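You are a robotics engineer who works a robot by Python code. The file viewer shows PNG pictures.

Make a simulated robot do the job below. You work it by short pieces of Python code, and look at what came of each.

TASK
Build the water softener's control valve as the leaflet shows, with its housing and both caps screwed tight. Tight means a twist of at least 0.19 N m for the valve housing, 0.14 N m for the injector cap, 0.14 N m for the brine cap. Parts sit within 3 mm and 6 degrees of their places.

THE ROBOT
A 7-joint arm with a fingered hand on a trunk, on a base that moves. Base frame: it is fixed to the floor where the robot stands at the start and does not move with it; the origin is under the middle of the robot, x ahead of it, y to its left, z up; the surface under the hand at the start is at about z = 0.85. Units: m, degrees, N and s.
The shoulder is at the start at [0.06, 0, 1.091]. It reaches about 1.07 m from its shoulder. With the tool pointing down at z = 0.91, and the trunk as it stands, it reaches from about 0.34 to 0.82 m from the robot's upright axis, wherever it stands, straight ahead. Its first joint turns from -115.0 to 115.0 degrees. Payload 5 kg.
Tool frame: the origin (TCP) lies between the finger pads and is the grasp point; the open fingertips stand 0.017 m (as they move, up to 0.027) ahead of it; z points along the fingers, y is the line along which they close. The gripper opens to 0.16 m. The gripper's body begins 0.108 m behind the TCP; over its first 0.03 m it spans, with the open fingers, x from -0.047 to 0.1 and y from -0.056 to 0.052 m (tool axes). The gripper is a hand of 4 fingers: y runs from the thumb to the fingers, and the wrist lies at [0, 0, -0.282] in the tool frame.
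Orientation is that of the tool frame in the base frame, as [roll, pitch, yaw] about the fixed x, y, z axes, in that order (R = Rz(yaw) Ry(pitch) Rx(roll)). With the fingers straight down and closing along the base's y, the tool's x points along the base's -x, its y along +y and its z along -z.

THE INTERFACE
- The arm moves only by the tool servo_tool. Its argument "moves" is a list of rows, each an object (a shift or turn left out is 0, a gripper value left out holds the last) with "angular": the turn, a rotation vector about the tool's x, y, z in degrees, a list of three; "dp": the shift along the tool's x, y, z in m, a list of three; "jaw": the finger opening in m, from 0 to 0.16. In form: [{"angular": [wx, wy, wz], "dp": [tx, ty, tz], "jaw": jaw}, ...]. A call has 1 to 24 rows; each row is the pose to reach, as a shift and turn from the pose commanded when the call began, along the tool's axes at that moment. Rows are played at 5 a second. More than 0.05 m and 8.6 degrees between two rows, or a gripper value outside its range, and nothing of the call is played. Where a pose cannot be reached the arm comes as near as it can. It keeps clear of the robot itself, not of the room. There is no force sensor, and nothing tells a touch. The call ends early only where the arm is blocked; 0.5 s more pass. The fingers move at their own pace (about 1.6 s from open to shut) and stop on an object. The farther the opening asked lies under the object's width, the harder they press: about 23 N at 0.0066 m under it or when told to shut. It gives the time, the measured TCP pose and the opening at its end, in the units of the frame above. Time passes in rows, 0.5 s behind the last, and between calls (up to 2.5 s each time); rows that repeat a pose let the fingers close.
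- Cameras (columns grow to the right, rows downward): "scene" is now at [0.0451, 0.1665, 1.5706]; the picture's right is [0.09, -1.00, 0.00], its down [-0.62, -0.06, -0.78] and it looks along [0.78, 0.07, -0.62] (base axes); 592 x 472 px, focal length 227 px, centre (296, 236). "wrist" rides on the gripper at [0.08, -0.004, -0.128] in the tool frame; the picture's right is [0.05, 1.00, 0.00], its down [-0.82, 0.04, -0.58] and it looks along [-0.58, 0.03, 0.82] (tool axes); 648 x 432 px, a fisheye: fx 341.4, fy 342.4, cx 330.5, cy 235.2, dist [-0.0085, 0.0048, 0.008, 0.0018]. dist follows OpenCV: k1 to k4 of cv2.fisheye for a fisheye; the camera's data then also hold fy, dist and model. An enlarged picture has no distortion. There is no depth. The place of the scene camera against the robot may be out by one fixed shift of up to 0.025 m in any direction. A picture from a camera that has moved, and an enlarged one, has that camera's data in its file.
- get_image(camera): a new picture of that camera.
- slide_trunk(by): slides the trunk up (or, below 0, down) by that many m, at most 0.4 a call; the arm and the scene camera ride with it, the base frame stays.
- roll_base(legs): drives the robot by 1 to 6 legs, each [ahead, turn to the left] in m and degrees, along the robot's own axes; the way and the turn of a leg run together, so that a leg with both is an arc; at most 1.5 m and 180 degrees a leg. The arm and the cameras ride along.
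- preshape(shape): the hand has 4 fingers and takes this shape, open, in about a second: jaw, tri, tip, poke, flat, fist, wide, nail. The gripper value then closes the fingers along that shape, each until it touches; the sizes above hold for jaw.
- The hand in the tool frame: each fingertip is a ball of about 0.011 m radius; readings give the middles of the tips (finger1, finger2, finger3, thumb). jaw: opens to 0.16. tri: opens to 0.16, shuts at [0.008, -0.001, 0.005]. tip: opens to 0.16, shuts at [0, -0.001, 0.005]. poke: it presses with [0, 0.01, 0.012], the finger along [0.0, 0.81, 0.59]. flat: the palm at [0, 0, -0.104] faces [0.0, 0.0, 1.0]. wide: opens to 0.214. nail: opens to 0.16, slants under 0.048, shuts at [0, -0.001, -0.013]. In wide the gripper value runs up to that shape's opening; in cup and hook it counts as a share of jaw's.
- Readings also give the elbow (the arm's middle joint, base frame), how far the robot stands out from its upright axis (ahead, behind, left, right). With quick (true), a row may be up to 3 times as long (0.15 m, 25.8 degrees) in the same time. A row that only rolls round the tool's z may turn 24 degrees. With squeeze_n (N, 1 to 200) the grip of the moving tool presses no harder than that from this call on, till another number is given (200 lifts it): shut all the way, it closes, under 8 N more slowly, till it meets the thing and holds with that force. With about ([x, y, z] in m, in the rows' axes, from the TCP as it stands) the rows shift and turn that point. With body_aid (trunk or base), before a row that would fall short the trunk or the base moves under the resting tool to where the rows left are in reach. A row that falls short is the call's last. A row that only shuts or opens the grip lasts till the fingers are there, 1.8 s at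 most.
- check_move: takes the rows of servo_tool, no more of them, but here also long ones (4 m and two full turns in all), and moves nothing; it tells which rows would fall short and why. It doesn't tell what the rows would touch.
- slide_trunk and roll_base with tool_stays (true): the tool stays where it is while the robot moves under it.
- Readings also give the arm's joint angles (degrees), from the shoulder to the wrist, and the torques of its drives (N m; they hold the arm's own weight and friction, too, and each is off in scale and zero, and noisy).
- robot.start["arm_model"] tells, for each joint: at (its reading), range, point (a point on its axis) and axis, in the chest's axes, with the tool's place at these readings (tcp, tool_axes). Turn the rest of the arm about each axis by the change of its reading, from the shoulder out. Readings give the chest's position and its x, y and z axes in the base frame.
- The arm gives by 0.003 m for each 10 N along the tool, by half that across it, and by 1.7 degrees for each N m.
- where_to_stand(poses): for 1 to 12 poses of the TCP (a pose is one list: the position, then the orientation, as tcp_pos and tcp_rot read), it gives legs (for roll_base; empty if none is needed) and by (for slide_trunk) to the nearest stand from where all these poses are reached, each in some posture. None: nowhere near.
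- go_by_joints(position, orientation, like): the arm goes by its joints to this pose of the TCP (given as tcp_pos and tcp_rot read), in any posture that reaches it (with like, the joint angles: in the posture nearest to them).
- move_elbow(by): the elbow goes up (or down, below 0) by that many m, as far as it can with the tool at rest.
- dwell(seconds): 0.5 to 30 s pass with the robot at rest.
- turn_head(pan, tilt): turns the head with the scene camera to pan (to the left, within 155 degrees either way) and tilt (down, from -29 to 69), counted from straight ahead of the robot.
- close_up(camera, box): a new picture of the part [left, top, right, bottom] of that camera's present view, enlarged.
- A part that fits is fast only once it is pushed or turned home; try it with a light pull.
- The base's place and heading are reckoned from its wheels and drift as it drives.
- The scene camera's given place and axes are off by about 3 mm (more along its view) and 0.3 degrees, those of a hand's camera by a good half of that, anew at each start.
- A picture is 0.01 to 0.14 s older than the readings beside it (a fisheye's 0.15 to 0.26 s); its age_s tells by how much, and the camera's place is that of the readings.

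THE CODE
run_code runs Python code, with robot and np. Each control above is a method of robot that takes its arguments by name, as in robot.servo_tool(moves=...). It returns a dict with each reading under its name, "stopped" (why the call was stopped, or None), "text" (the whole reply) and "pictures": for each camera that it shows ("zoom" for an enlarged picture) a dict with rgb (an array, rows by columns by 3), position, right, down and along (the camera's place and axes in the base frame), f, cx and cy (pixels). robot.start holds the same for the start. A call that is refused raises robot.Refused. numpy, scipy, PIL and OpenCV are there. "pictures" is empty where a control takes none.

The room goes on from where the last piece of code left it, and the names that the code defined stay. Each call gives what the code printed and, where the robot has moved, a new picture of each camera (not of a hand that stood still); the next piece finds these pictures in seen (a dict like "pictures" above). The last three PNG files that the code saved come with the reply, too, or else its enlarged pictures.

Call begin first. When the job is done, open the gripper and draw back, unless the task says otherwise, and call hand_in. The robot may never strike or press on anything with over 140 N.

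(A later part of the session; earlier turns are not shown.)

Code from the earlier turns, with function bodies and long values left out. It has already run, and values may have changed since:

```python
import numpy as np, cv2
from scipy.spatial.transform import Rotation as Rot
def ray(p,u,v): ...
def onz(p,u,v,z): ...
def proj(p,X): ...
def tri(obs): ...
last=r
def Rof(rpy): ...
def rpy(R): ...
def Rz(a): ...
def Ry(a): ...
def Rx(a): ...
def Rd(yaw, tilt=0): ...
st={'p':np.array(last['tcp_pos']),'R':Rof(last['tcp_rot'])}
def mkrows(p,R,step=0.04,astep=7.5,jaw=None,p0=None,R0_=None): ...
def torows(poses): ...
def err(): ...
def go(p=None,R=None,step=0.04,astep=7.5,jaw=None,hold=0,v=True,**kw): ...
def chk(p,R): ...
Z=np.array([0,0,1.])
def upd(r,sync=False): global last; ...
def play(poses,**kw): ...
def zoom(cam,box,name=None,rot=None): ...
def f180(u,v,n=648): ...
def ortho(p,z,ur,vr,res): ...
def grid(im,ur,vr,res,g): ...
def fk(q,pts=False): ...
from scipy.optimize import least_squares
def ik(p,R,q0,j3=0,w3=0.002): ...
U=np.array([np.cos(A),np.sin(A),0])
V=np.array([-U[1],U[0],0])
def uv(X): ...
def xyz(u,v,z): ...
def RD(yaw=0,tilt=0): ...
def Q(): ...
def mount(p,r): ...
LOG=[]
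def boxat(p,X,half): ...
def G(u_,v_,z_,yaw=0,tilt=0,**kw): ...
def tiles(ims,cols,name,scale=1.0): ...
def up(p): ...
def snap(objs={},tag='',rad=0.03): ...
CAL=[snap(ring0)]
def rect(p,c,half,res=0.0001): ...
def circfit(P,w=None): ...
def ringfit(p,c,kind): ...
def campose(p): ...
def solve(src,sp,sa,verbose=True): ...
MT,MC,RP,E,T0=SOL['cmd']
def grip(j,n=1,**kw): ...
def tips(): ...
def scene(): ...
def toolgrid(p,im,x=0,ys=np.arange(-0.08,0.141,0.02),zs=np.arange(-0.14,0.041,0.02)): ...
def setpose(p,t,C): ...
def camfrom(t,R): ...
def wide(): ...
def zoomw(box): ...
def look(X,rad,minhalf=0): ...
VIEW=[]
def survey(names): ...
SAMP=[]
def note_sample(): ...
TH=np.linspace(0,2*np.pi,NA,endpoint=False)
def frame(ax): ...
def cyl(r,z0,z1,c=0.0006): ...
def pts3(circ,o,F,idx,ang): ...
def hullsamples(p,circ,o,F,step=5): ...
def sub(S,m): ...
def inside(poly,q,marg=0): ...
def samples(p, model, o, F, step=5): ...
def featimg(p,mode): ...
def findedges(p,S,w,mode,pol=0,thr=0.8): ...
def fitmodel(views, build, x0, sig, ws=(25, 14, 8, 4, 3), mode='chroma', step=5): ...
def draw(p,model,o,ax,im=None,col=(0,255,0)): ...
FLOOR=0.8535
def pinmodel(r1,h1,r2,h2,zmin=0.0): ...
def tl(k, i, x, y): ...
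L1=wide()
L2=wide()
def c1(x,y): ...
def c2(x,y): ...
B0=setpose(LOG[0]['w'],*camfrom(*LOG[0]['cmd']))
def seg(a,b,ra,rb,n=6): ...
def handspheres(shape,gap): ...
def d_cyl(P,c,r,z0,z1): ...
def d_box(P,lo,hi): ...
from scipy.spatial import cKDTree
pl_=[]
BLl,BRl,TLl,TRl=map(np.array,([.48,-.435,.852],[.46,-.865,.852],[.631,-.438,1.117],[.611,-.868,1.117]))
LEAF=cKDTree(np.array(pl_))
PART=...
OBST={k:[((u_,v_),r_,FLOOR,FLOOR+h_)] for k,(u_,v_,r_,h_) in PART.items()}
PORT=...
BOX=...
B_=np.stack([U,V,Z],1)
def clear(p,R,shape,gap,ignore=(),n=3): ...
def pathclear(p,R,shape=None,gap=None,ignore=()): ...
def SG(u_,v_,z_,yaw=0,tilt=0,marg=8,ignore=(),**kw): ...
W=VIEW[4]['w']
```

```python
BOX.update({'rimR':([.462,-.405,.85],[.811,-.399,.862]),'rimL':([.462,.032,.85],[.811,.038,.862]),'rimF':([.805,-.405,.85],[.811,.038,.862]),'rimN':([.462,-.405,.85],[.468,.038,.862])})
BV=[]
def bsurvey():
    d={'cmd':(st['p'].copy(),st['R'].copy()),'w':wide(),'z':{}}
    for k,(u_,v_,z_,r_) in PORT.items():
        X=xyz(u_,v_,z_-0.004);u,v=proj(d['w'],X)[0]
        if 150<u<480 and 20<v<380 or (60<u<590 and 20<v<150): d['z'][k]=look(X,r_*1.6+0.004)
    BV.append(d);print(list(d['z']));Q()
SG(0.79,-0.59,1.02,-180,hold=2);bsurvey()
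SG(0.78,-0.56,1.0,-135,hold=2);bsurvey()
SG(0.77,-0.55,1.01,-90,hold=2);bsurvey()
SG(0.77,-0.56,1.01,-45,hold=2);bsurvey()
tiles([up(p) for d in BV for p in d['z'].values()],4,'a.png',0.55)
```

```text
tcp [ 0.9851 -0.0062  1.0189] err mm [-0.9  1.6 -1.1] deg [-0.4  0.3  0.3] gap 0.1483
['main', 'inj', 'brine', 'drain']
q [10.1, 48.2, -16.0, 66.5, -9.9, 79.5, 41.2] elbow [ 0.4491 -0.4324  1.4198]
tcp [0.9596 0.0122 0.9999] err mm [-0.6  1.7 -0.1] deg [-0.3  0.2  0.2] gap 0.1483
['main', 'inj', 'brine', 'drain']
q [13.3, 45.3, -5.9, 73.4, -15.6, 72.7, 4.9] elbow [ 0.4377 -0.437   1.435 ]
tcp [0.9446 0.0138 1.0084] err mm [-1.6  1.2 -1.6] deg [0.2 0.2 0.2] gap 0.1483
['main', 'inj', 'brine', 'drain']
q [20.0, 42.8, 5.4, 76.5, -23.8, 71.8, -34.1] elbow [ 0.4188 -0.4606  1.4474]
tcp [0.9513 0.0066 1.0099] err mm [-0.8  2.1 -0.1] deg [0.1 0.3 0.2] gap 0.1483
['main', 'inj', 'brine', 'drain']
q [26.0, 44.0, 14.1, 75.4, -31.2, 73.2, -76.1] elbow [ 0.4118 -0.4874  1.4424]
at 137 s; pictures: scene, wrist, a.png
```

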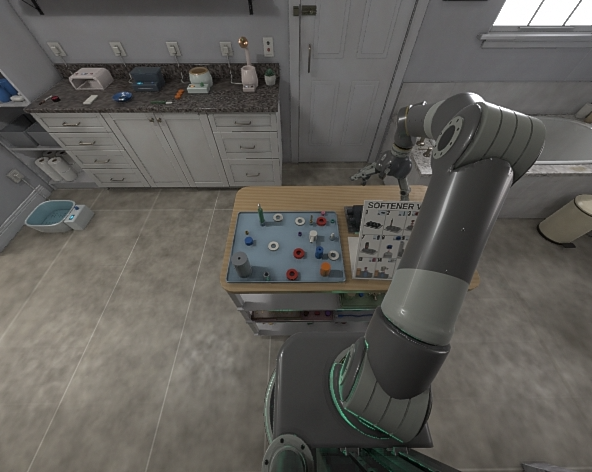

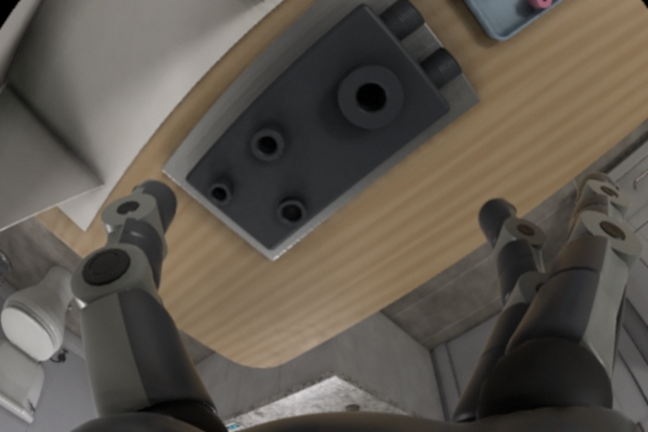

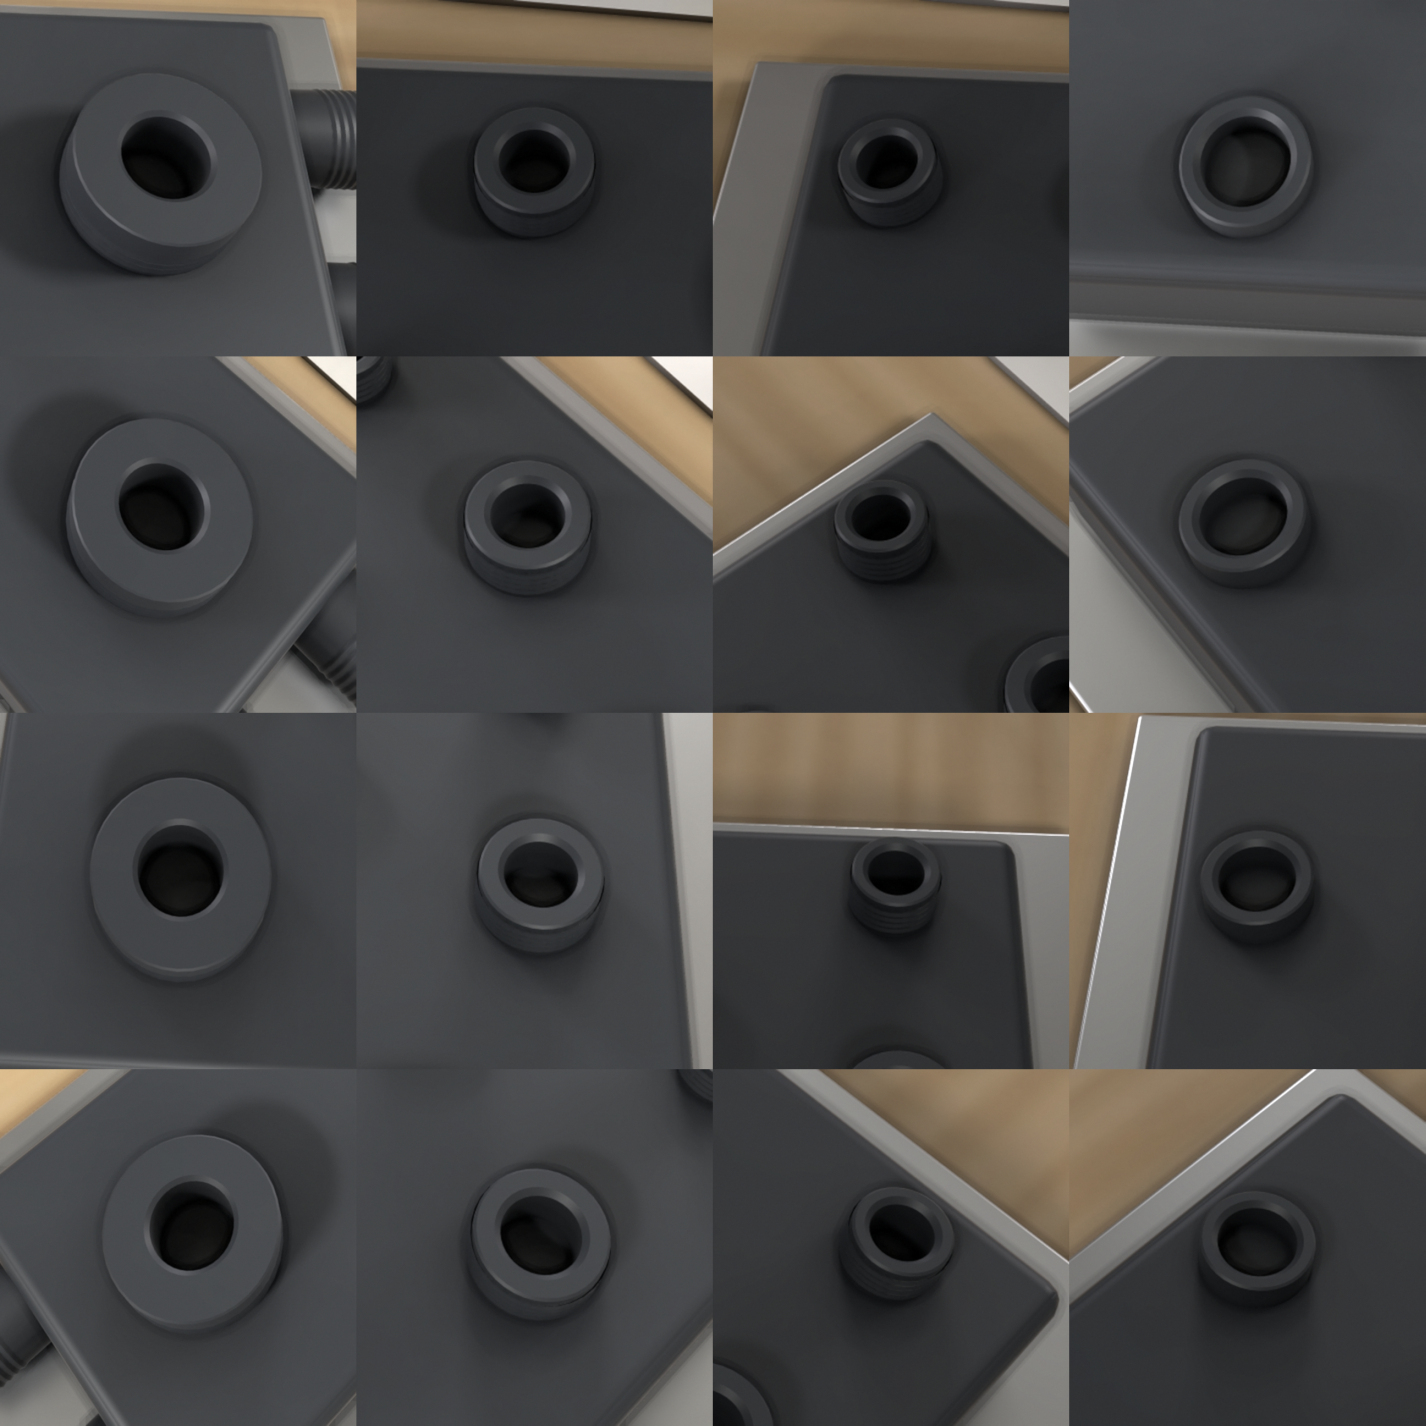

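```python
names=list(PORT)
def portmodel(ro,rb,c=0.0013):
    return [('circ',[(rb,-c)],{'pol':1,'mode':'gray'}),('circ',[(ro-0.0005,0)],{'pol':-1,'mode':'gray'})]
# per picture fits, height fixed
R0s=dict(main=(.0225,.0105),inj=(.0125,.0078),brine=(.0105,.0068),drain=(.0125,.0088))
PF={};vis=[]
for j,d in enumerate(BV):
    for k in names:
        p=d['z'][k];u_,v_,z_,_=PORT[k]
        def build(x,j): return portmodel(x[2],x[3])[:1],xyz(x[0],x[1],z_),Z
        F=fitmodel([p],build,[u_,v_,*R0s[k]],[.003,.003,.0001,.0001],ws=(50,30,20))
        def build(x,j): return portmodel(x[2],x[3]),xyz(x[0],x[1],z_),Z
        F=fitmodel([p],build,F['x'],[.002,.002,.001,.001],ws=(16,10,6,4,3))
        PF[k,j]=F['x'];vis.append(draw(p,*build(F['x'],0))[::-1,::-1])
for k in names:
    for j in range(4): print(k,j,np.round(PF[k,j]*1000,2))
    X,e=tri([(BV[j]['z'][k],*proj(BV[j]['z'][k],xyz(PF[k,j][0],PF[k,j][1],PORT[k][2]))[0]) for j in range(4)]);print('  ->',uv(X),e)
tiles(vis,4,'a.png',0.55)
```

```text
main 0 [ 764.28 -516.64   22.31   10.52]
main 1 [ 764.79 -518.23   22.3    10.36]
main 2 [ 764.48 -517.09   22.33   10.28]
main 3 [ 764.37 -517.28   22.28   10.3 ]
  -> [ 0.7645 -0.5173  0.9159] [0.0006, 0.0009, 0.0003, 0.0003]
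inj 0 [ 741.77 -595.61   12.88    7.48]
inj 1 [ 742.92 -597.49   12.88    7.45]
inj 2 [ 742.18 -596.75   12.95    7.05]
inj 3 [ 742.59 -596.5    12.89    7.39]
  -> [ 0.7427 -0.5961  0.9076] [0.0006, 0.0011, 0.0004, 0.0003]
brine 0 [ 741.61 -654.64   10.48    6.48]
brine 1 [ 743.06 -656.9    10.78    6.24]
brine 2 [ 742.13 -656.84   10.96    6.28]
brine 3 [ 742.87 -655.71   10.51    6.33]
  -> [ 0.7429 -0.6547  0.9081] [0.0007, 0.0012, 0.0006, 0.0004]
drain 0 [ 797.23 -625.72   12.6     8.25]
drain 1 [ 798.32 -626.07   12.54    8.  ]
drain 2 [ 796.79 -625.53   12.63    7.95]
drain 3 [ 796.55 -625.52   12.58    7.98]
  -> [ 0.7973 -0.6263  0.9037] [0.0005, 0.001, 0.0003, 0.0003]
at 137 s; pictures: a.png
```

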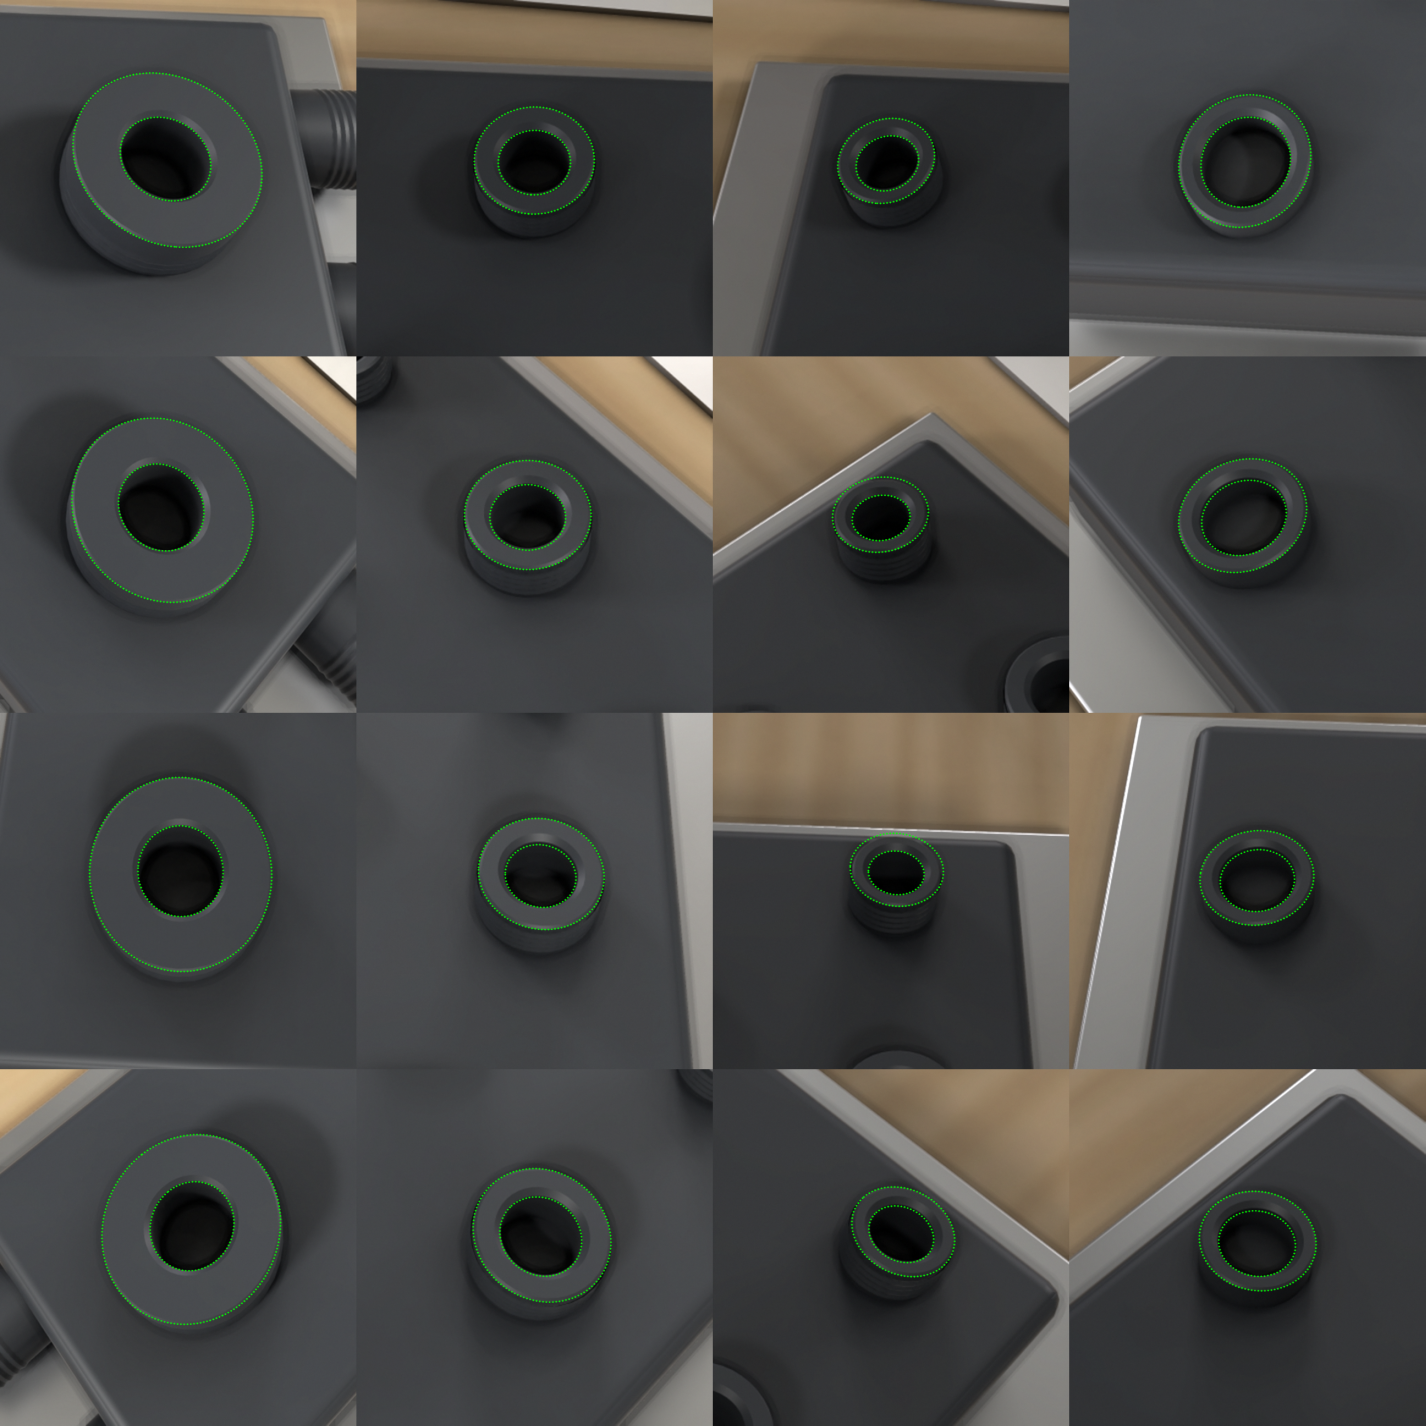

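```python
PORT=dict(main=(.7645,-.5173,.9155,.0228),inj=(.7426,-.5962,.9075,.0133),brine=(.7428,-.6550,.9075,.011),drain=(.7973,-.6262,.9035,.013))
BORE=dict(main=.0103,inj=.00745,brine=.00635,drain=.0082)
for k,(u_,v_,z_,r_) in PORT.items(): OBST['port_'+k]=[((u_,v_),r_,.89,z_)]
SG(0.80,-0.40,1.08,-45);SG(0.70,-0.16,1.08,-45);SG(0.62,-0.16,1.08,0)
TZ=[]
for j in (0.03,0.016):
    grip(j,2);tips()
    p=look(st['p']+st['R']@np.array([0,0,0.005]),0.04);TZ.append((p,np.array(last['fingertips'])))
def ballmodel(p,c,r):
    d=p['position']-c;L=np.linalg.norm(d);return [('circ',[(r*np.sqrt(1-(r/L)**2),r*r/L)])],c,d/L
ims=[]
for p,ft in TZ:
    im=None
    for i in (1,3): im=draw(p,*ballmodel(p,st['p']+st['R']@ft[i],0.011),im=im)
    ims.append(im)
tiles(ims,2,'a.png')
```

```text
tcp [0.8791 0.1527 1.0798] err mm [-2.4  1.5 -0.2] deg [-0.1  0.2 -0.2] gap 0.1483
tcp [0.6574 0.2861 1.0797] err mm [-1.5  0.6 -0.3] deg [-0.1  0.1 -0.2] gap 0.1483
tcp [0.5932 0.2402 1.0813] err mm [-1.2  2.1  1.3] deg [0.  0.3 0.3] gap 0.1483
gap 0.031 [[29.3, 120.5, -12.3], [0.9, 25.0, 5.7], [-29.5, 123.0, -13.3], [0.2, -28.1, 3.7]]
gap 0.0157 [[29.6, 124.9, -14.8], [-0.1, 17.8, 5.6], [-30.9, 124.2, -14.4], [-0.3, -20.3, 4.1]]
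at 147 s; pictures: scene, wrist, a.png
```

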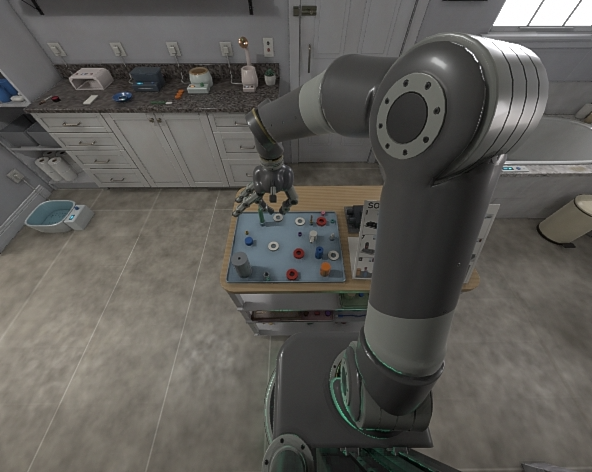

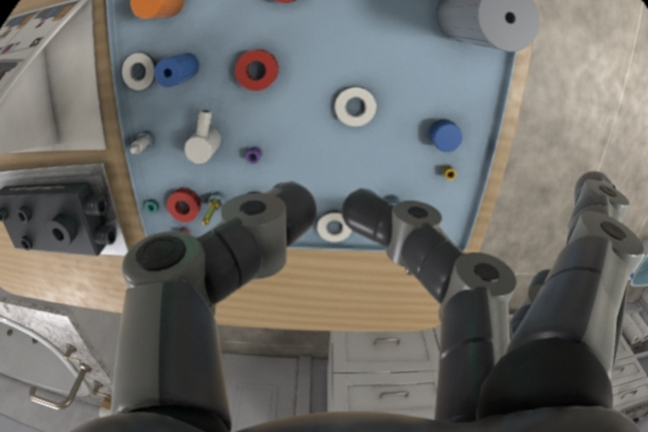

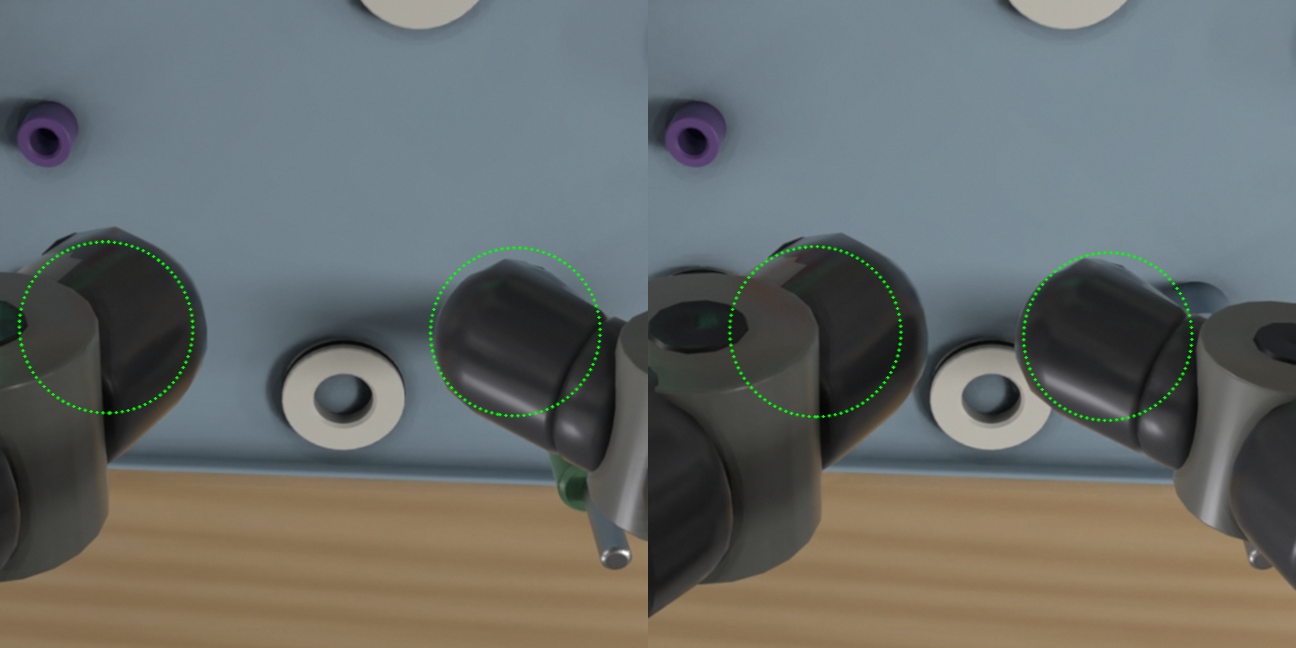

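```python
def estimate_delta(S):
    P=np.array([s[0] for s in S]);c=P.mean(0)
    def f(x):
        Rr=Rot.from_rotvec(x[3:]).as_matrix()
        return np.concatenate([np.r_[(Rr@(p-c)+c+x[:3]-pr)/0.0009,Rot.from_matrix(Rr@R@Rm.T).as_rotvec()/np.radians(0.17)] for p,R,pr,Rm in S])
    s=least_squares(f,np.zeros(6),x_scale=1e-3)
    Rr=Rot.from_rotvec(s.x[3:]).as_matrix()
    print('n',len(S),'dt',s.x[:3]*1000,'deg',np.degrees(s.x[3:]),'rms',np.sqrt(np.mean(s.fun**2)))
    return (lambda X:Rr@(np.array(X)-c)+c+s.x[:3]),Rr
def align():
    global SAMP
    fX,Rr=estimate_delta(SAMP)
    st['p']=fX(st['p']);st['R']=Rr@st['R']
    SAMP=[(fX(p),Rr@R,a,b) for p,R,a,b in SAMP]
    return fX
fX=align()
for k,(u_,v_,r_,h_) in list(PART.items()):
    X=uv(fX(xyz(u_,v_,FLOOR+h_/2)));PART[k]=(X[0],X[1],r_,h_);OBST[k]=[((X[0],X[1]),r_,FLOOR,FLOOR+h_)];print(k,np.round(X*1000,1),round((X[2]-h_/2)*1000,1))
for k,(u_,v_,z_,r_) in list(PORT.items()):
    X=uv(fX(xyz(u_,v_,z_)));PORT[k]=(*X,r_);print(k,np.round(X*1000,1));OBST['port_'+k]=[((X[0],X[1]),r_,.89,X[2])]
for yaw in range(45,-290,-15): print(yaw,clear(xyz(*PART['piston'][:2],FLOOR+0.085),RD(yaw),'tip',0.04,('piston',),2),clear(xyz(*PORT['main'][:2],0.98),RD(yaw),'tip',0.04,(),1))
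```

```text
n 11 dt [-0.6058  1.726  -0.1909] deg [-0.0603  0.257   0.0773] rms 0.8369522606832185
orange [ 505.6 -329.4  880.6] 854.4
bcap [ 578.3 -312.6  878.7] 854.2
purple [ 680.8 -238.9  860.9] 853.9
teal [ 752.6 -384.3  857.3] 853.3
pink [ 793.3 -344.7  861.7] 853.2
knob [642.5 -29.4 864.1] 854.4
yellow [687.9 -14.9 861.2] 854.2
screen [ 482.6 -114.4  870.9] 854.9
housing [511.  -26.5 906. ] 855.0
elbow [ 664.3 -293.6  871.6] 853.8
piston [740.2 -77.2 916.8] 853.9
stem [ 740.9 -288.4  882.2] 853.5
throat [ 661.2 -372.5  873.2] 853.7
r1 [ 494.7 -206.8  861.7] 854.7
r2 [ 585.5 -233.   861.3] 854.3
r3 [ 747.5 -333.8  860.4] 853.4
s1 [ 578.  -369.5  858.1] 854.1
s2 [ 622.  -130.9  858.3] 854.3
s3 [ 750.5 -240.4  857.6] 853.6
s4 [ 772.4 -143.3  857.6] 853.6
main [ 764.5 -515.2  915. ]
inj [ 742.6 -594.1  907. ]
brine [ 742.9 -652.9  906.9]
drain [ 797.4 -624.   902.7]
45 [(45.1, 'cups', 'f2'), (65.1, 's4', 'th')] [(47.9, 'port_main', 'f2')]
30 [(45.1, 'cups', 'f2'), (64.3, 's4', 'th')] [(47.9, 'leaf', 'cam')]
15 [(45.2, 'cups', 'f2'), (64.5, 's4', 'th')] [(37.6, 'leaf', 'cam')]
0 [(45.1, 'cups', 'f2'), (65.8, 's4', 'th')] [(32.7, 'leaf', 'cam')]
-15 [(45.1, 'cups', 'f2'), (68.3, 's4', 'th')] [(33.5, 'leaf', 'cam')]
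-30 [(45.0, 'cups', 'f2'), (71.8, 's4', 'th')] [(40.0, 'leaf', 'cam')]
-45 [(44.8, 'cups', 'f2'), (71.4, 'rimF', 'f2')] [(47.9, 'port_main', 'f2')]
-60 [(44.7, 'cups', 'f2'), (69.0, 'rimF', 'f2')] [(47.9, 'port_main', 'f2')]
-75 [(44.5, 'cups', 'f2'), (67.6, 'rimF', 'f2')] [(47.9, 'port_main', 'f2')]
-90 [(44.4, 'cups', 'f2'), (67.1, 'rimF', 'f2')] [(47.9, 'port_main', 'f2')]
-105 [(44.3, 'cups', 'f2'), (67.6, 'rimF', 'f2')] [(47.9, 'port_main', 'f2')]
-120 [(44.2, 'cups', 'f2'), (65.6, 's4', 'f2')] [(47.9, 'port_main', 'f2')]
-135 [(44.1, 'cups', 'f2'), (63.7, 's4', 'f2')] [(47.9, 'port_main', 'f2')]
-150 [(44.0, 'cups', 'f2'), (62.9, 's4', 'f2')] [(47.9, 'port_main', 'f2')]
-165 [(44.0, 'cups', 'f2'), (63.1, 's4', 'f2')] [(47.9, 'port_main', 'f2')]
-180 [(44.0, 'cups', 'f2'), (64.4, 's4', 'f2')] [(47.9, 'port_main', 'f2')]
-195 [(44.1, 'cups', 'f2'), (66.9, 's4', 'f2')] [(47.9, 'port_main', 'f2')]
-210 [(44.2, 'cups', 'f2'), (70.3, 's4', 'f2')] [(47.9, 'port_main', 'f2')]
-225 [(44.3, 'cups', 'f2'), (72.4, 'rimF', 'th')] [(47.9, 'port_main', 'f2')]
-240 [(44.4, 'cups', 'f2'), (69.9, 'rimF', 'th')] [(21.3, 'leaf', 'f3')]
-255 [(44.6, 'cups', 'f2'), (68.5, 'rimF', 'th')] [(1.2, 'leaf', 'f3')]
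-270 [(44.7, 'cups', 'f2'), (65.8, 'housing', 'f3')] [(15.1, 'leaf', 'f1')]
-285 [(44.9, 'cups', 'f2'), (65.8, 'knob', 'f3')] [(3.8, 'leaf', 'f1')]
at 147 s; pictures: none, as the robot has not moved
```

```python
FLOOR=0.8538
def fingermask(p,grow=0.002):
    S,lab=handspheres(last['shape'],last['finger_gap']);m=np.zeros(p['rgb'].shape[:2],np.uint8)
    ft=np.array(last['fingertips'])
    for name in ('f1','f2','f3','th'):
        s=S[lab==name].copy();i=dict(f1=0,f2=1,f3=2,th=3)[name]
        s[:4,:3]+=(ft[i]-s[0,:3]);s[0,3]=0.013 if name=='th' else 0.010
        for a,b in zip(s[:-1],s[1:]):
            for t in (0,0.33,0.66):
                c=a*(1-t)+b*t;X=st['p']+st['R']@c[:3];d=X-p['position'];L=np.linalg.norm(d);F=frame(d/L)
                ring=X+(c[3]+grow)*(np.cos(TH[::8])[:,None]*F[:,0]+np.sin(TH[::8])[:,None]*F[:,1])
                if ((ring-p['position'])@p['along']).min()<0.02: continue
                cv2.fillConvexPoly(m,np.clip(proj(p,ring),-5000,5000).astype(np.int32),1)
    return m>0
def hole(r,z,**o): return ('circ',[(r,z)],o)
MODEL={'piston':pinmodel(.00975,.095,.0038,.1257),'stem':pinmodel(.006,.0232,.00378,.0573),'throat':pinmodel(.00708,.0312,.00408,.039)}
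HT={k:v[3] for k,v in PART.items()}
def axof(a,b): v=Z+a*U+b*V; return v/np.linalg.norm(v)
def locate(views,model,o0,ax0=Z,sig=(.003,.003,.001),sa=0.002,ws=(30,18,10,6,4,3),mode='chroma',pivot=0.0,show=True,name='',quiet=False):
    # pivot: height on the axis about which the priors hold
    if isinstance(views,dict): views=[views]
    ax0=np.array(ax0);c0=uv(np.array(o0)+pivot*ax0);a0=uv(ax0);a0=a0[:2]/a0[2]
    def build(x,j):
        ax=axof(x[3],x[4]);return model,xyz(*x[:3])-pivot*ax,ax
    F=fitmodel(views,build,np.r_[c0,a0],np.r_[sig,sa,sa],ws=ws,mode=mode,step=4)
    _,o,ax=build(F['x'],0);F['o']=o;F['ax']=ax
    if not quiet: print(name,'o',np.round(uv(o)*1000,2),'tilt(u,v) deg',np.round(np.degrees(F['x'][3:5]),2),'sd',np.round(np.r_[F['sd'][:3]*1000,np.degrees(F['sd'][3:])],2),'inl %.2f n %d'%(F['inl'],F['n']))
    F['vis']=[draw(p,model,o,ax)[::-1,::-1] for p in views]
    return F
def shot(X,rad):
    p=look(X,rad);p['mask']=fingermask(p);return p
def intool(X): return st['R'].T@(np.array(X)-st['p'])
def withz(model,**o): return [(m[0],m[1],{**(m[2] if len(m)>2 else {}),**o}) for m in model]
grip(0.05,2)
u_,v_=PART['piston'][:2]
SG(u_,v_,1.03,-60)
SG(u_,v_,FLOOR+0.088,-60,ignore=('piston',),hold=2,step=0.025)
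p=shot(xyz(u_,v_,FLOOR+0.085),0.05)
F=locate(p,withz(MODEL['piston'],zmin=0.03),xyz(u_,v_,FLOOR),sa=0.01,pivot=0.083,name='piston')
print(intool(F['o']+0.083*F['ax'])*1000);tips()
tiles(F['vis'],1,'a.png')
```

```text
tcp [0.6414 0.3753 1.0308] err mm [-0.9 -0.6  0.8] deg [-0.1  0.4 -0.1] gap 0.0497
tcp [0.6419 0.3751 0.9409] err mm [-0.4 -0.8 -0.9] deg [-0.   0.   0.1] gap 0.0497
piston o [738.61 -75.16 857.03] tilt(u,v) deg [ 0.17 -0.29] sd [0.17 0.25 0.43 0.15 0.23] inl 0.86 n 164
[ 2.1115 -0.3122  1.7721]
gap 0.0497 [[29.6, 124.9, -14.8], [0.4, 35.8, 6.0], [-29.4, 124.0, -14.8], [0.2, -37.2, 3.9]]
at 152 s; pictures: scene, wrist, a.png
```

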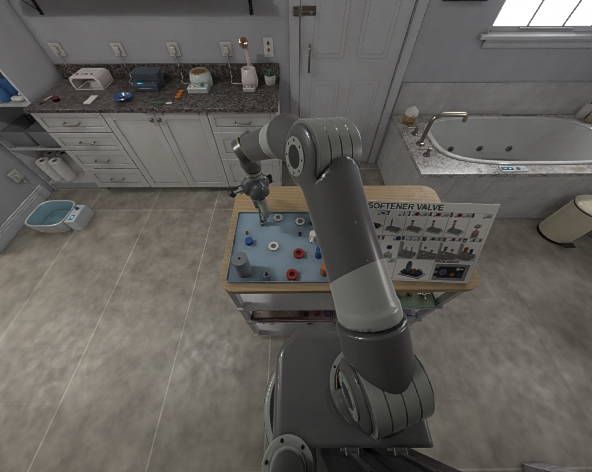

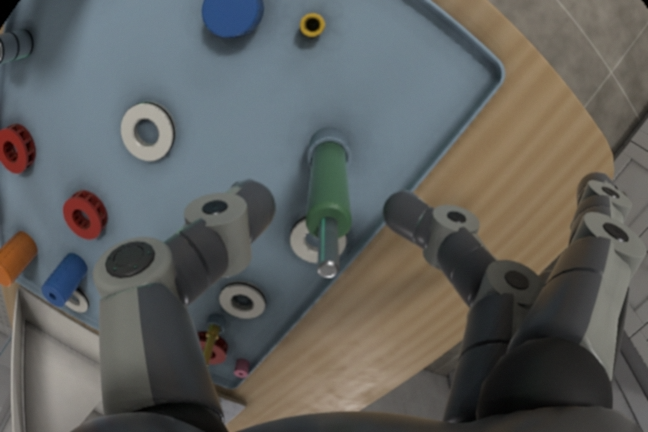

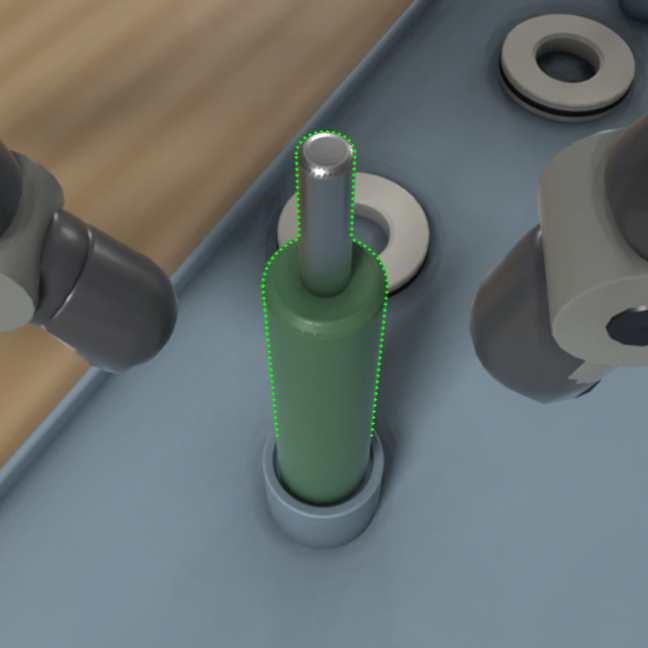

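```python
def build(x,j): return withz(pinmodel(*x[2:6]),zmin=0.03),xyz(x[0],x[1],FLOOR),Z
F=fitmodel([p],build,[u_,v_,.00975,.095,.0038,.1257],[.003,.003,.0005,.001,.0003,.0003],ws=(20,10,6,4,3),step=3)
print(np.round(F['x']*1000,2),F['inl'],np.round(F['sd']*1000,2))
o=xyz(F['x'][0],F['x'][1],FLOOR);print(intool(o+0.083*Z)*1000)
tiles([draw(p,*build(F['x'],0))[::-1,::-1]],1,'a.png')
```

```text
[740.31 -77.93  10.16  94.07   4.03 125.84] 0.8976744186046511 [0.14 0.21 0.05 0.41 0.04 0.28]
[-0.6538 -0.2231  5.    ]
at 152 s; pictures: a.png
```

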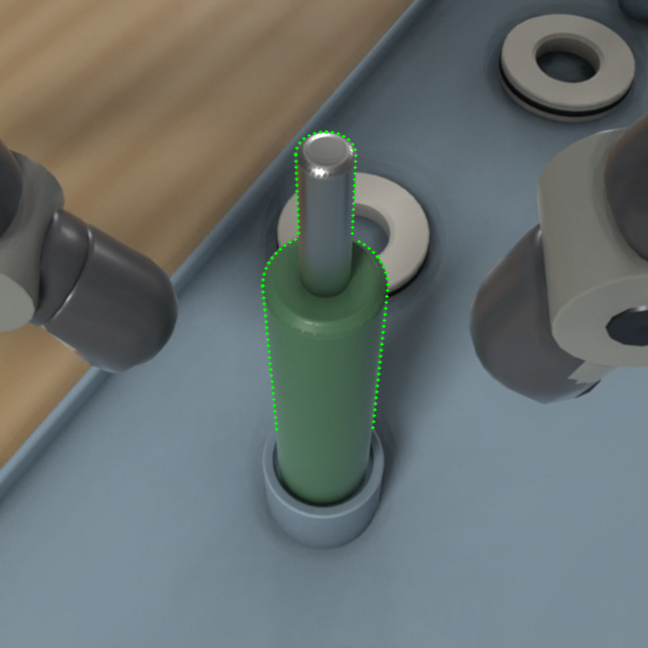

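```python
MODEL['piston']=pinmodel(.01014,.0941,.00403,.1258)
def rel(dx=0,dy=0,dz=0,**kw): return go(st['p']+st['R']@np.array([dx,dy,dz]),**kw)
rel(-0.0005,-0.0002,hold=1)
grip(0.028,2)
grip(0.0,3,squeeze_n=10);tips()
p=shot(xyz(u_,v_,FLOOR+0.085),0.05)
F=locate(p,withz(MODEL['piston'],zmin=0.03),o,sig=(.002,.002,.0002),sa=0.03,pivot=0.083,name='piston')
print(intool(F['o']+0.083*F['ax'])*1000)
tiles(F['vis'],1,'a.png')
```

```text
tcp [0.642  0.3752 0.9409] err mm [-0.6 -0.4 -0.9] deg [ 0.1 -0.   0.1] gap 0.0497
gap 0.0154 [[28.8, 105.9, -1.8], [-0.3, 17.3, 5.7], [-30.8, 103.1, -0.1], [-0.1, -19.7, 4.0]]
piston o [740.36 -78.56 853.83] tilt(u,v) deg [-0.03  0.16] sd [0.11 0.16 0.19 0.14 0.22] inl 0.97 n 104
[-0.4965 -0.223   4.973 ]
at 156 s; pictures: scene, wrist, a.png
```

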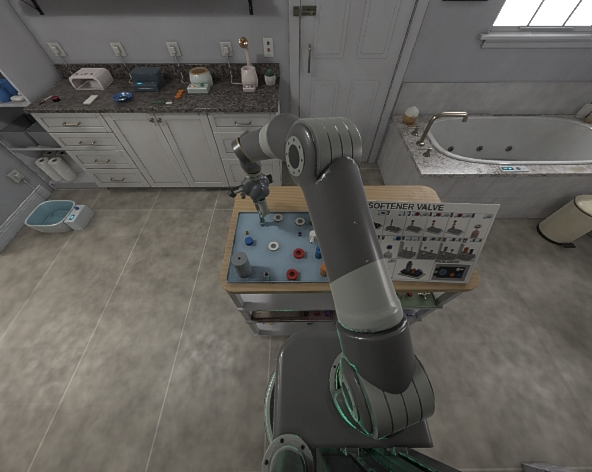

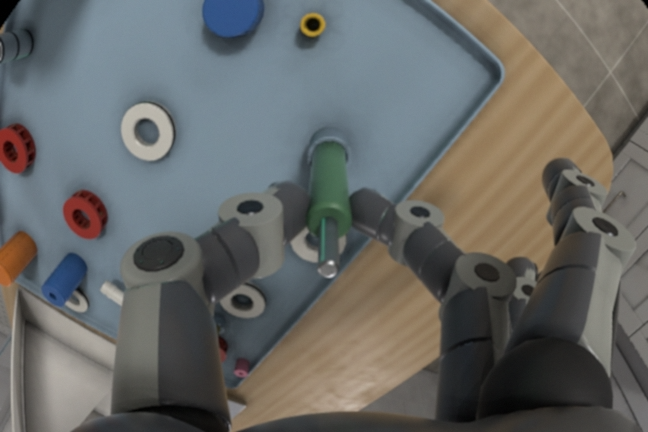

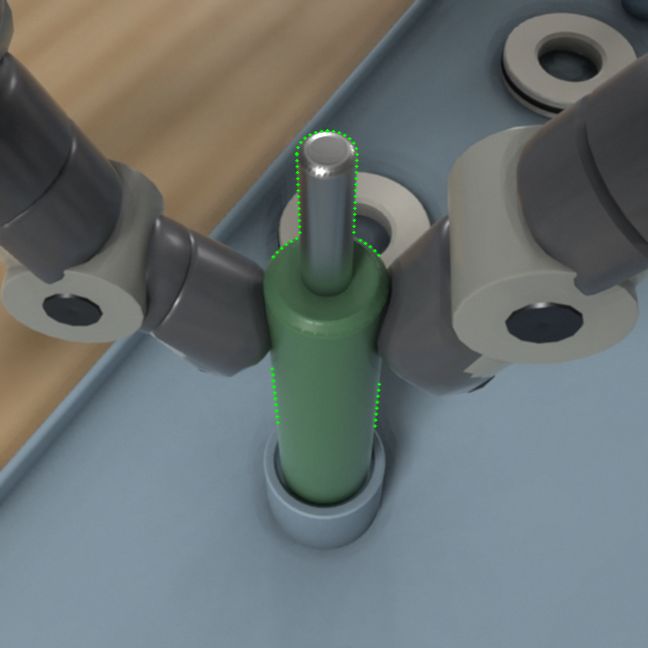

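```python
HELD={}
def sethold(name,F): HELD.update(name=name,o=intool(F['o']),ax=st['R'].T@F['ax'])
def heldpose(): return st['p']+st['R']@HELD['o'],st['R']@HELD['ax']
sethold('piston',F)
go(st['p']+0.03*Z,step=0.008);go(st['p']+0.05*Z,step=0.025,hold=2);tips()
o,ax=heldpose()
p=shot(o+0.075*ax,0.055)
F=locate(p,MODEL['piston'],o,ax,sig=(.002,.002,.0005),sa=0.04,pivot=0.083,name='piston')
print(intool(F['o']+0.083*F['ax'])*1000,intool(F['o'])*1000)
tiles(F['vis'],1,'a.png')
```

```text
tcp [0.6413 0.3753 0.9713] err mm [-1.3 -0.3 -0.5] deg [ 0.1 -0.   0.1] gap 0.0154
tcp [0.642  0.3754 1.0212] err mm [-0.6 -0.2 -0.6] deg [ 0.1 -0.   0.1] gap 0.0154
gap 0.0154 [[29.6, 93.2, 4.6], [-0.3, 17.3, 5.7], [-29.8, 95.5, 5.1], [-0.1, -19.7, 4.0]]
piston o [740.57 -78.25 933.24] tilt(u,v) deg [-0.04 -0.2 ] sd [0.17 0.26 0.42 0.08 0.13] inl 0.87 n 159
[-0.782  -0.1593  5.5621] [-0.5583  0.0383 88.5616]
at 158 s; pictures: scene, wrist, a.png
```

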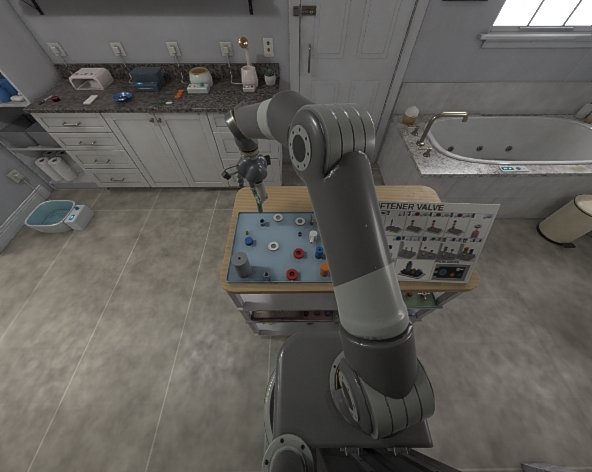

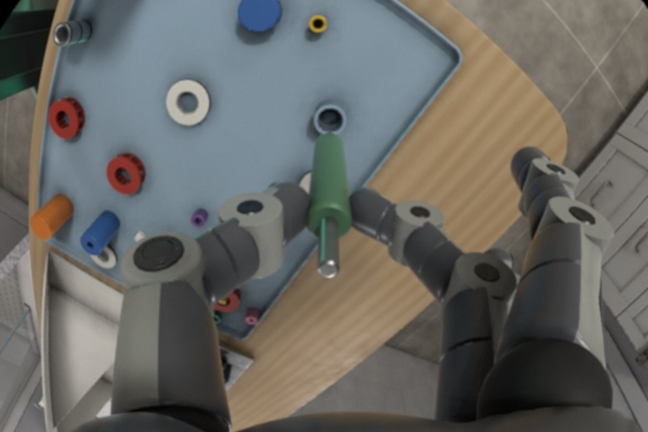

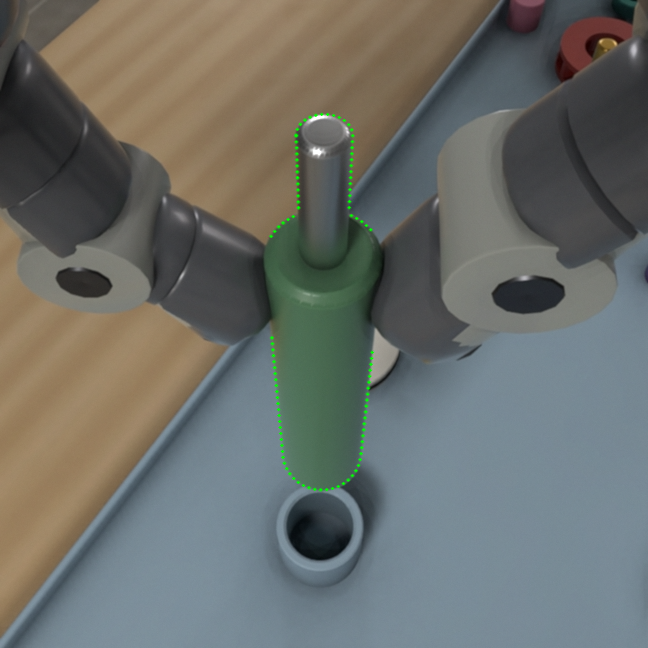

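```python
sethold('piston',F);del OBST['piston']
_hs=handspheres
def handspheres(shape,gap):
    S,lab=_hs(shape,gap);ex=[];el=[]
    for x,name in ((30,'f1'),(-30,'f3')):
        if shape=='jaw' or (shape=='tri' and x>0): continue
        L=seg((x,93,5),(x,92,-20),11,13,4)+seg((x,92,-20),(x,84,-58),13,13)+seg((x,84,-58),(x,40,-105),13,14)+[np.array([x,104,-1,11]),np.array([x,115,-7,11])]
        ex+=L;el+=[name+'b']*len(L)
    return np.vstack([S,np.array(ex)/1000]),np.r_[lab,el]
RO=dict(main=.0228,inj=.01335,brine=.011,drain=.0130)
def heldmask(p,grow=4):
    o,ax=heldpose();m=np.zeros(p['rgb'].shape[:2],np.uint8)
    for mm in MODEL[HELD['name']]:
        if mm[0] in('sil','hide'): cv2.fillConvexPoly(m,hullsamples(p,mm[1],o,frame(ax))['poly'].astype(np.int32),1)
    return cv2.dilate(m,np.ones((2*grow+1,2*grow+1),np.uint8))>0
def tshot(X,rad):
    p=shot(X,rad)
    if HELD: p['mask']=p['mask']|heldmask(p)
    return p
def locport(k,X=None,sz=0.0004):
    X=xyz(*PORT[k][:3]) if X is None else X
    p=tshot(X,RO[k]*1.3+0.004)
    return locate(p,portmodel(RO[k],BORE[k]),X,sig=(.002,.002,sz),sa=0.002,ws=(24,14,8,5,3),name=k)
def put(X,R=None,**kw):
    # bring the held part's origin to X
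    R=st['R'] if R is None else R
    return go(np.array(X)-R@HELD['o'],R,**kw)
go(st['p']+0.025*Z)
T=xyz(*PORT['main'][:3])
print(pathclear(T+0.04*Z-st['R']@HELD['o'],st['R']))
put(T+0.04*Z);put(T+0.015*Z,step=0.012,hold=2);Q()
o,ax=heldpose();p=shot(o+0.07*ax,0.06)
F=locate(p,MODEL['piston'],o,ax,sig=(.001,.001,.0003),sa=0.03,pivot=0.083,name='piston',ws=(14,8,5,3));sethold('piston',F)
P=locport('main')
print('offset mm',np.round(uv(F['o']-P['o'])*1000,2))
tiles(F['vis']+P['vis'],2,'a.png')
```

```text
tcp [0.6432 0.3761 1.0465] err mm [ 0.6  0.5 -0.3] deg [ 0.1 -0.   0.1] gap 0.0154
(61.8, 'leaf', 'th')
tcp [0.9202 0.0375 1.0423] err mm [-0.4 -0.  -1.3] deg [0.  0.1 0.2] gap 0.0154
tcp [0.9195 0.0364 1.0183] err mm [-1.1 -1.1 -0.3] deg [-0.  -0.1  0.1] gap 0.0154
q [21.0, 40.3, 11.1, 80.4, -27.9, 70.8, -57.9] elbow [ 0.407  -0.4573  1.4596]
piston o [ 764.   -514.54  930.05] tilt(u,v) deg [ 0.26 -0.48] sd [0.12 0.18 0.28 0.07 0.1 ] inl 0.89 n 151
main o [ 766.25 -516.    912.87] tilt(u,v) deg [ 0.03 -0.09] sd [0.05 0.07 0.3  0.11 0.11] inl 0.53 n 315
offset mm [-2.26  1.46 17.18]
at 162 s; pictures: scene, wrist, a.png
```

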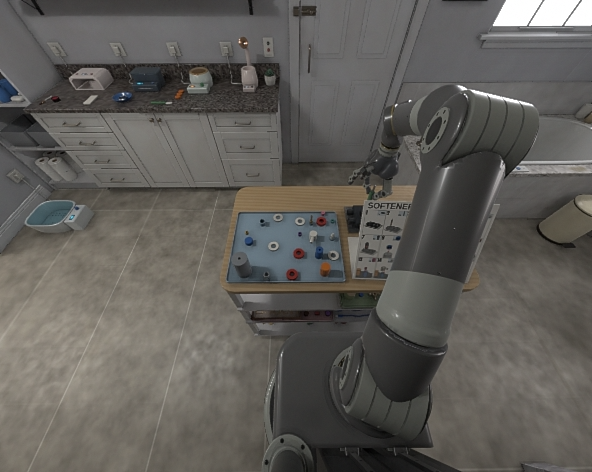

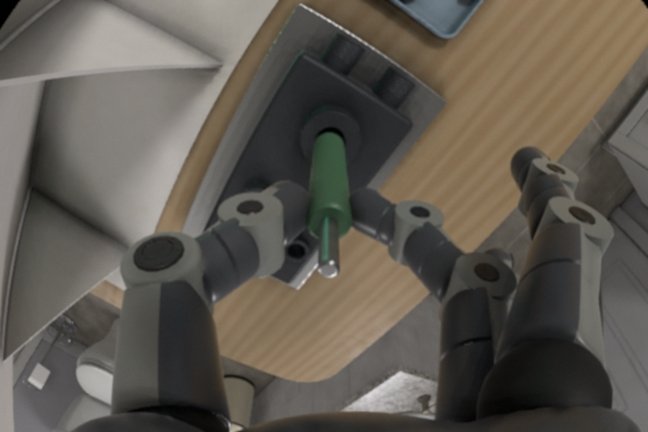

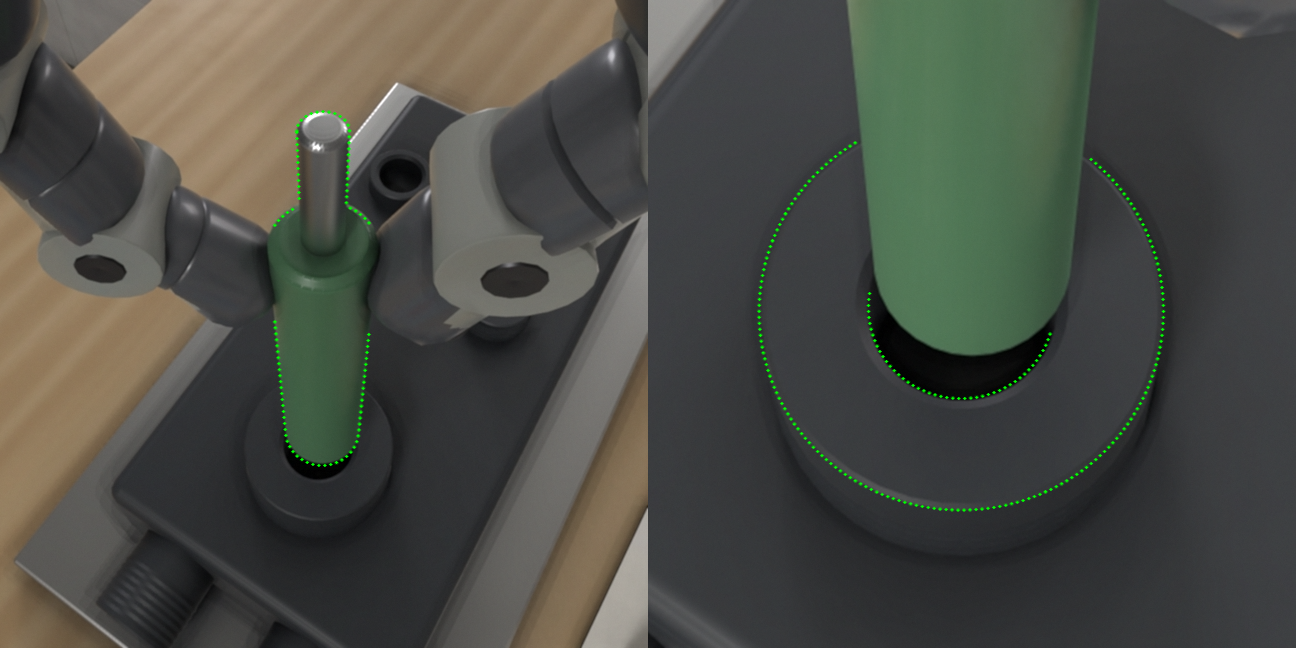

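```python
def grow(model,dr):
    return [(m[0],[(r+(dr if (m[0]!='circ' or (m[2] if len(m)>2 else {}).get('out',False)) else -dr),z) for r,z in m[1]],(m[2] if len(m)>2 else {})) for m in model]
def portmodel(ro,rb,c=0.0013):
    return [('circ',[(rb,-c)],{'pol':1,'mode':'gray'}),('circ',[(ro-0.0005,0)],{'pol':-1,'mode':'gray','out':True})]
def locate(views,model,o0,ax0=Z,sig=(.003,.003,.001),sa=0.002,ws=(30,18,10,6,4,3),mode='chroma',pivot=0.0,name='',quiet=False,sr=0.0002,ss=0.01):
    if isinstance(views,dict): views=[views]
    ax0=np.array(ax0);c0=uv(np.array(o0)+pivot*ax0);a0=uv(ax0);a0=a0[:2]/a0[2]
    def build(x,j):
        ax=axof(x[3],x[4]);m=[(mm[0],[(r*(1+x[6]),z) for r,z in mm[1]],mm[2]) for mm in grow(model,x[5])]
        return m,xyz(*x[:3])-pivot*ax,ax
    F=fitmodel(views,build,np.r_[c0,a0,0,0],np.r_[sig,sa,sa,sr,ss],ws=ws,mode=mode,step=4)
    m,o,ax=build(F['x'],0);F['o']=o;F['ax']=ax;F['model']=m
    if not quiet: print(name,'o',np.round(uv(o)*1000,2),'tilt',np.round(np.degrees(F['x'][3:5]),2),'dr %.2f s %.3f'%(F['x'][5]*1000,F['x'][6]),'sd',np.round(np.r_[F['sd'][:3]*1000,np.degrees(F['sd'][3:5])],2),'inl %.2f n %d'%(F['inl'],F['n']))
    F['vis']=[draw(p,m,o,ax)[::-1,::-1] for p in views]
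    return F
def locport(k,X=None,sz=0.0001):
    X=xyz(*PORT[k][:3]) if X is None else X
    p=tshot(X,RO[k]*1.3+0.004)
    return locate(p,portmodel(RO[k],BORE[k]),X,sig=(.002,.002,sz),sa=0.002,ws=(24,14,8,5,3),name=k)
def locheld(cz,rad,pivot,sa=0.03,sz=0.0002,mode='chroma',ws=(16,10,6,4,3),keep=True,model=None):
    o,ax=heldpose();p=shot(o+cz*ax,rad)
    F=locate(p,model or MODEL[HELD['name']],o,ax,sig=(.001,.001,sz),sa=sa,pivot=pivot,name=HELD['name'],ws=ws,mode=mode)
    if keep: sethold(HELD['name'],F)
    return F
def level():
    # hand rotation that makes the held part vertical
    ax=st['R']@HELD['ax'];w=np.cross(ax,Z);return Rot.from_rotvec(w).as_matrix()@st['R']
P=locport('main')
put(P['o']+0.004*Z,level(),step=0.006,hold=2)
F=locheld(0.07,0.06,0.083);P=locport('main')
print('offset mm',np.round(uv(F['o']-P['o'])*1000,2))
tiles(F['vis']+P['vis'],2,'a.png')
```

```text
main o [ 765.67 -515.26  915.01] tilt [0.01 0.  ] dr -0.03 s -0.018 sd [0.03 0.03 0.1  0.1  0.11] inl 0.92 n 314
tcp [0.9228 0.0371 1.0071] err mm [ 1.2 -1.2 -0.4] deg [ 0.1 -0.3  0. ] gap 0.0153
piston o [ 763.98 -516.29  919.06] tilt [1.47 0.81] dr -0.12 s 0.017 sd [0.1  0.14 0.2  0.07 0.09] inl 0.94 n 153
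main o [ 764.55 -515.43  915.  ] tilt [0.06 0.02] dr -0.03 s -0.023 sd [0.03 0.04 0.1  0.1  0.11] inl 0.92 n 309
offset mm [-0.57 -0.87  4.06]
at 163 s; pictures: scene, wrist, a.png
```

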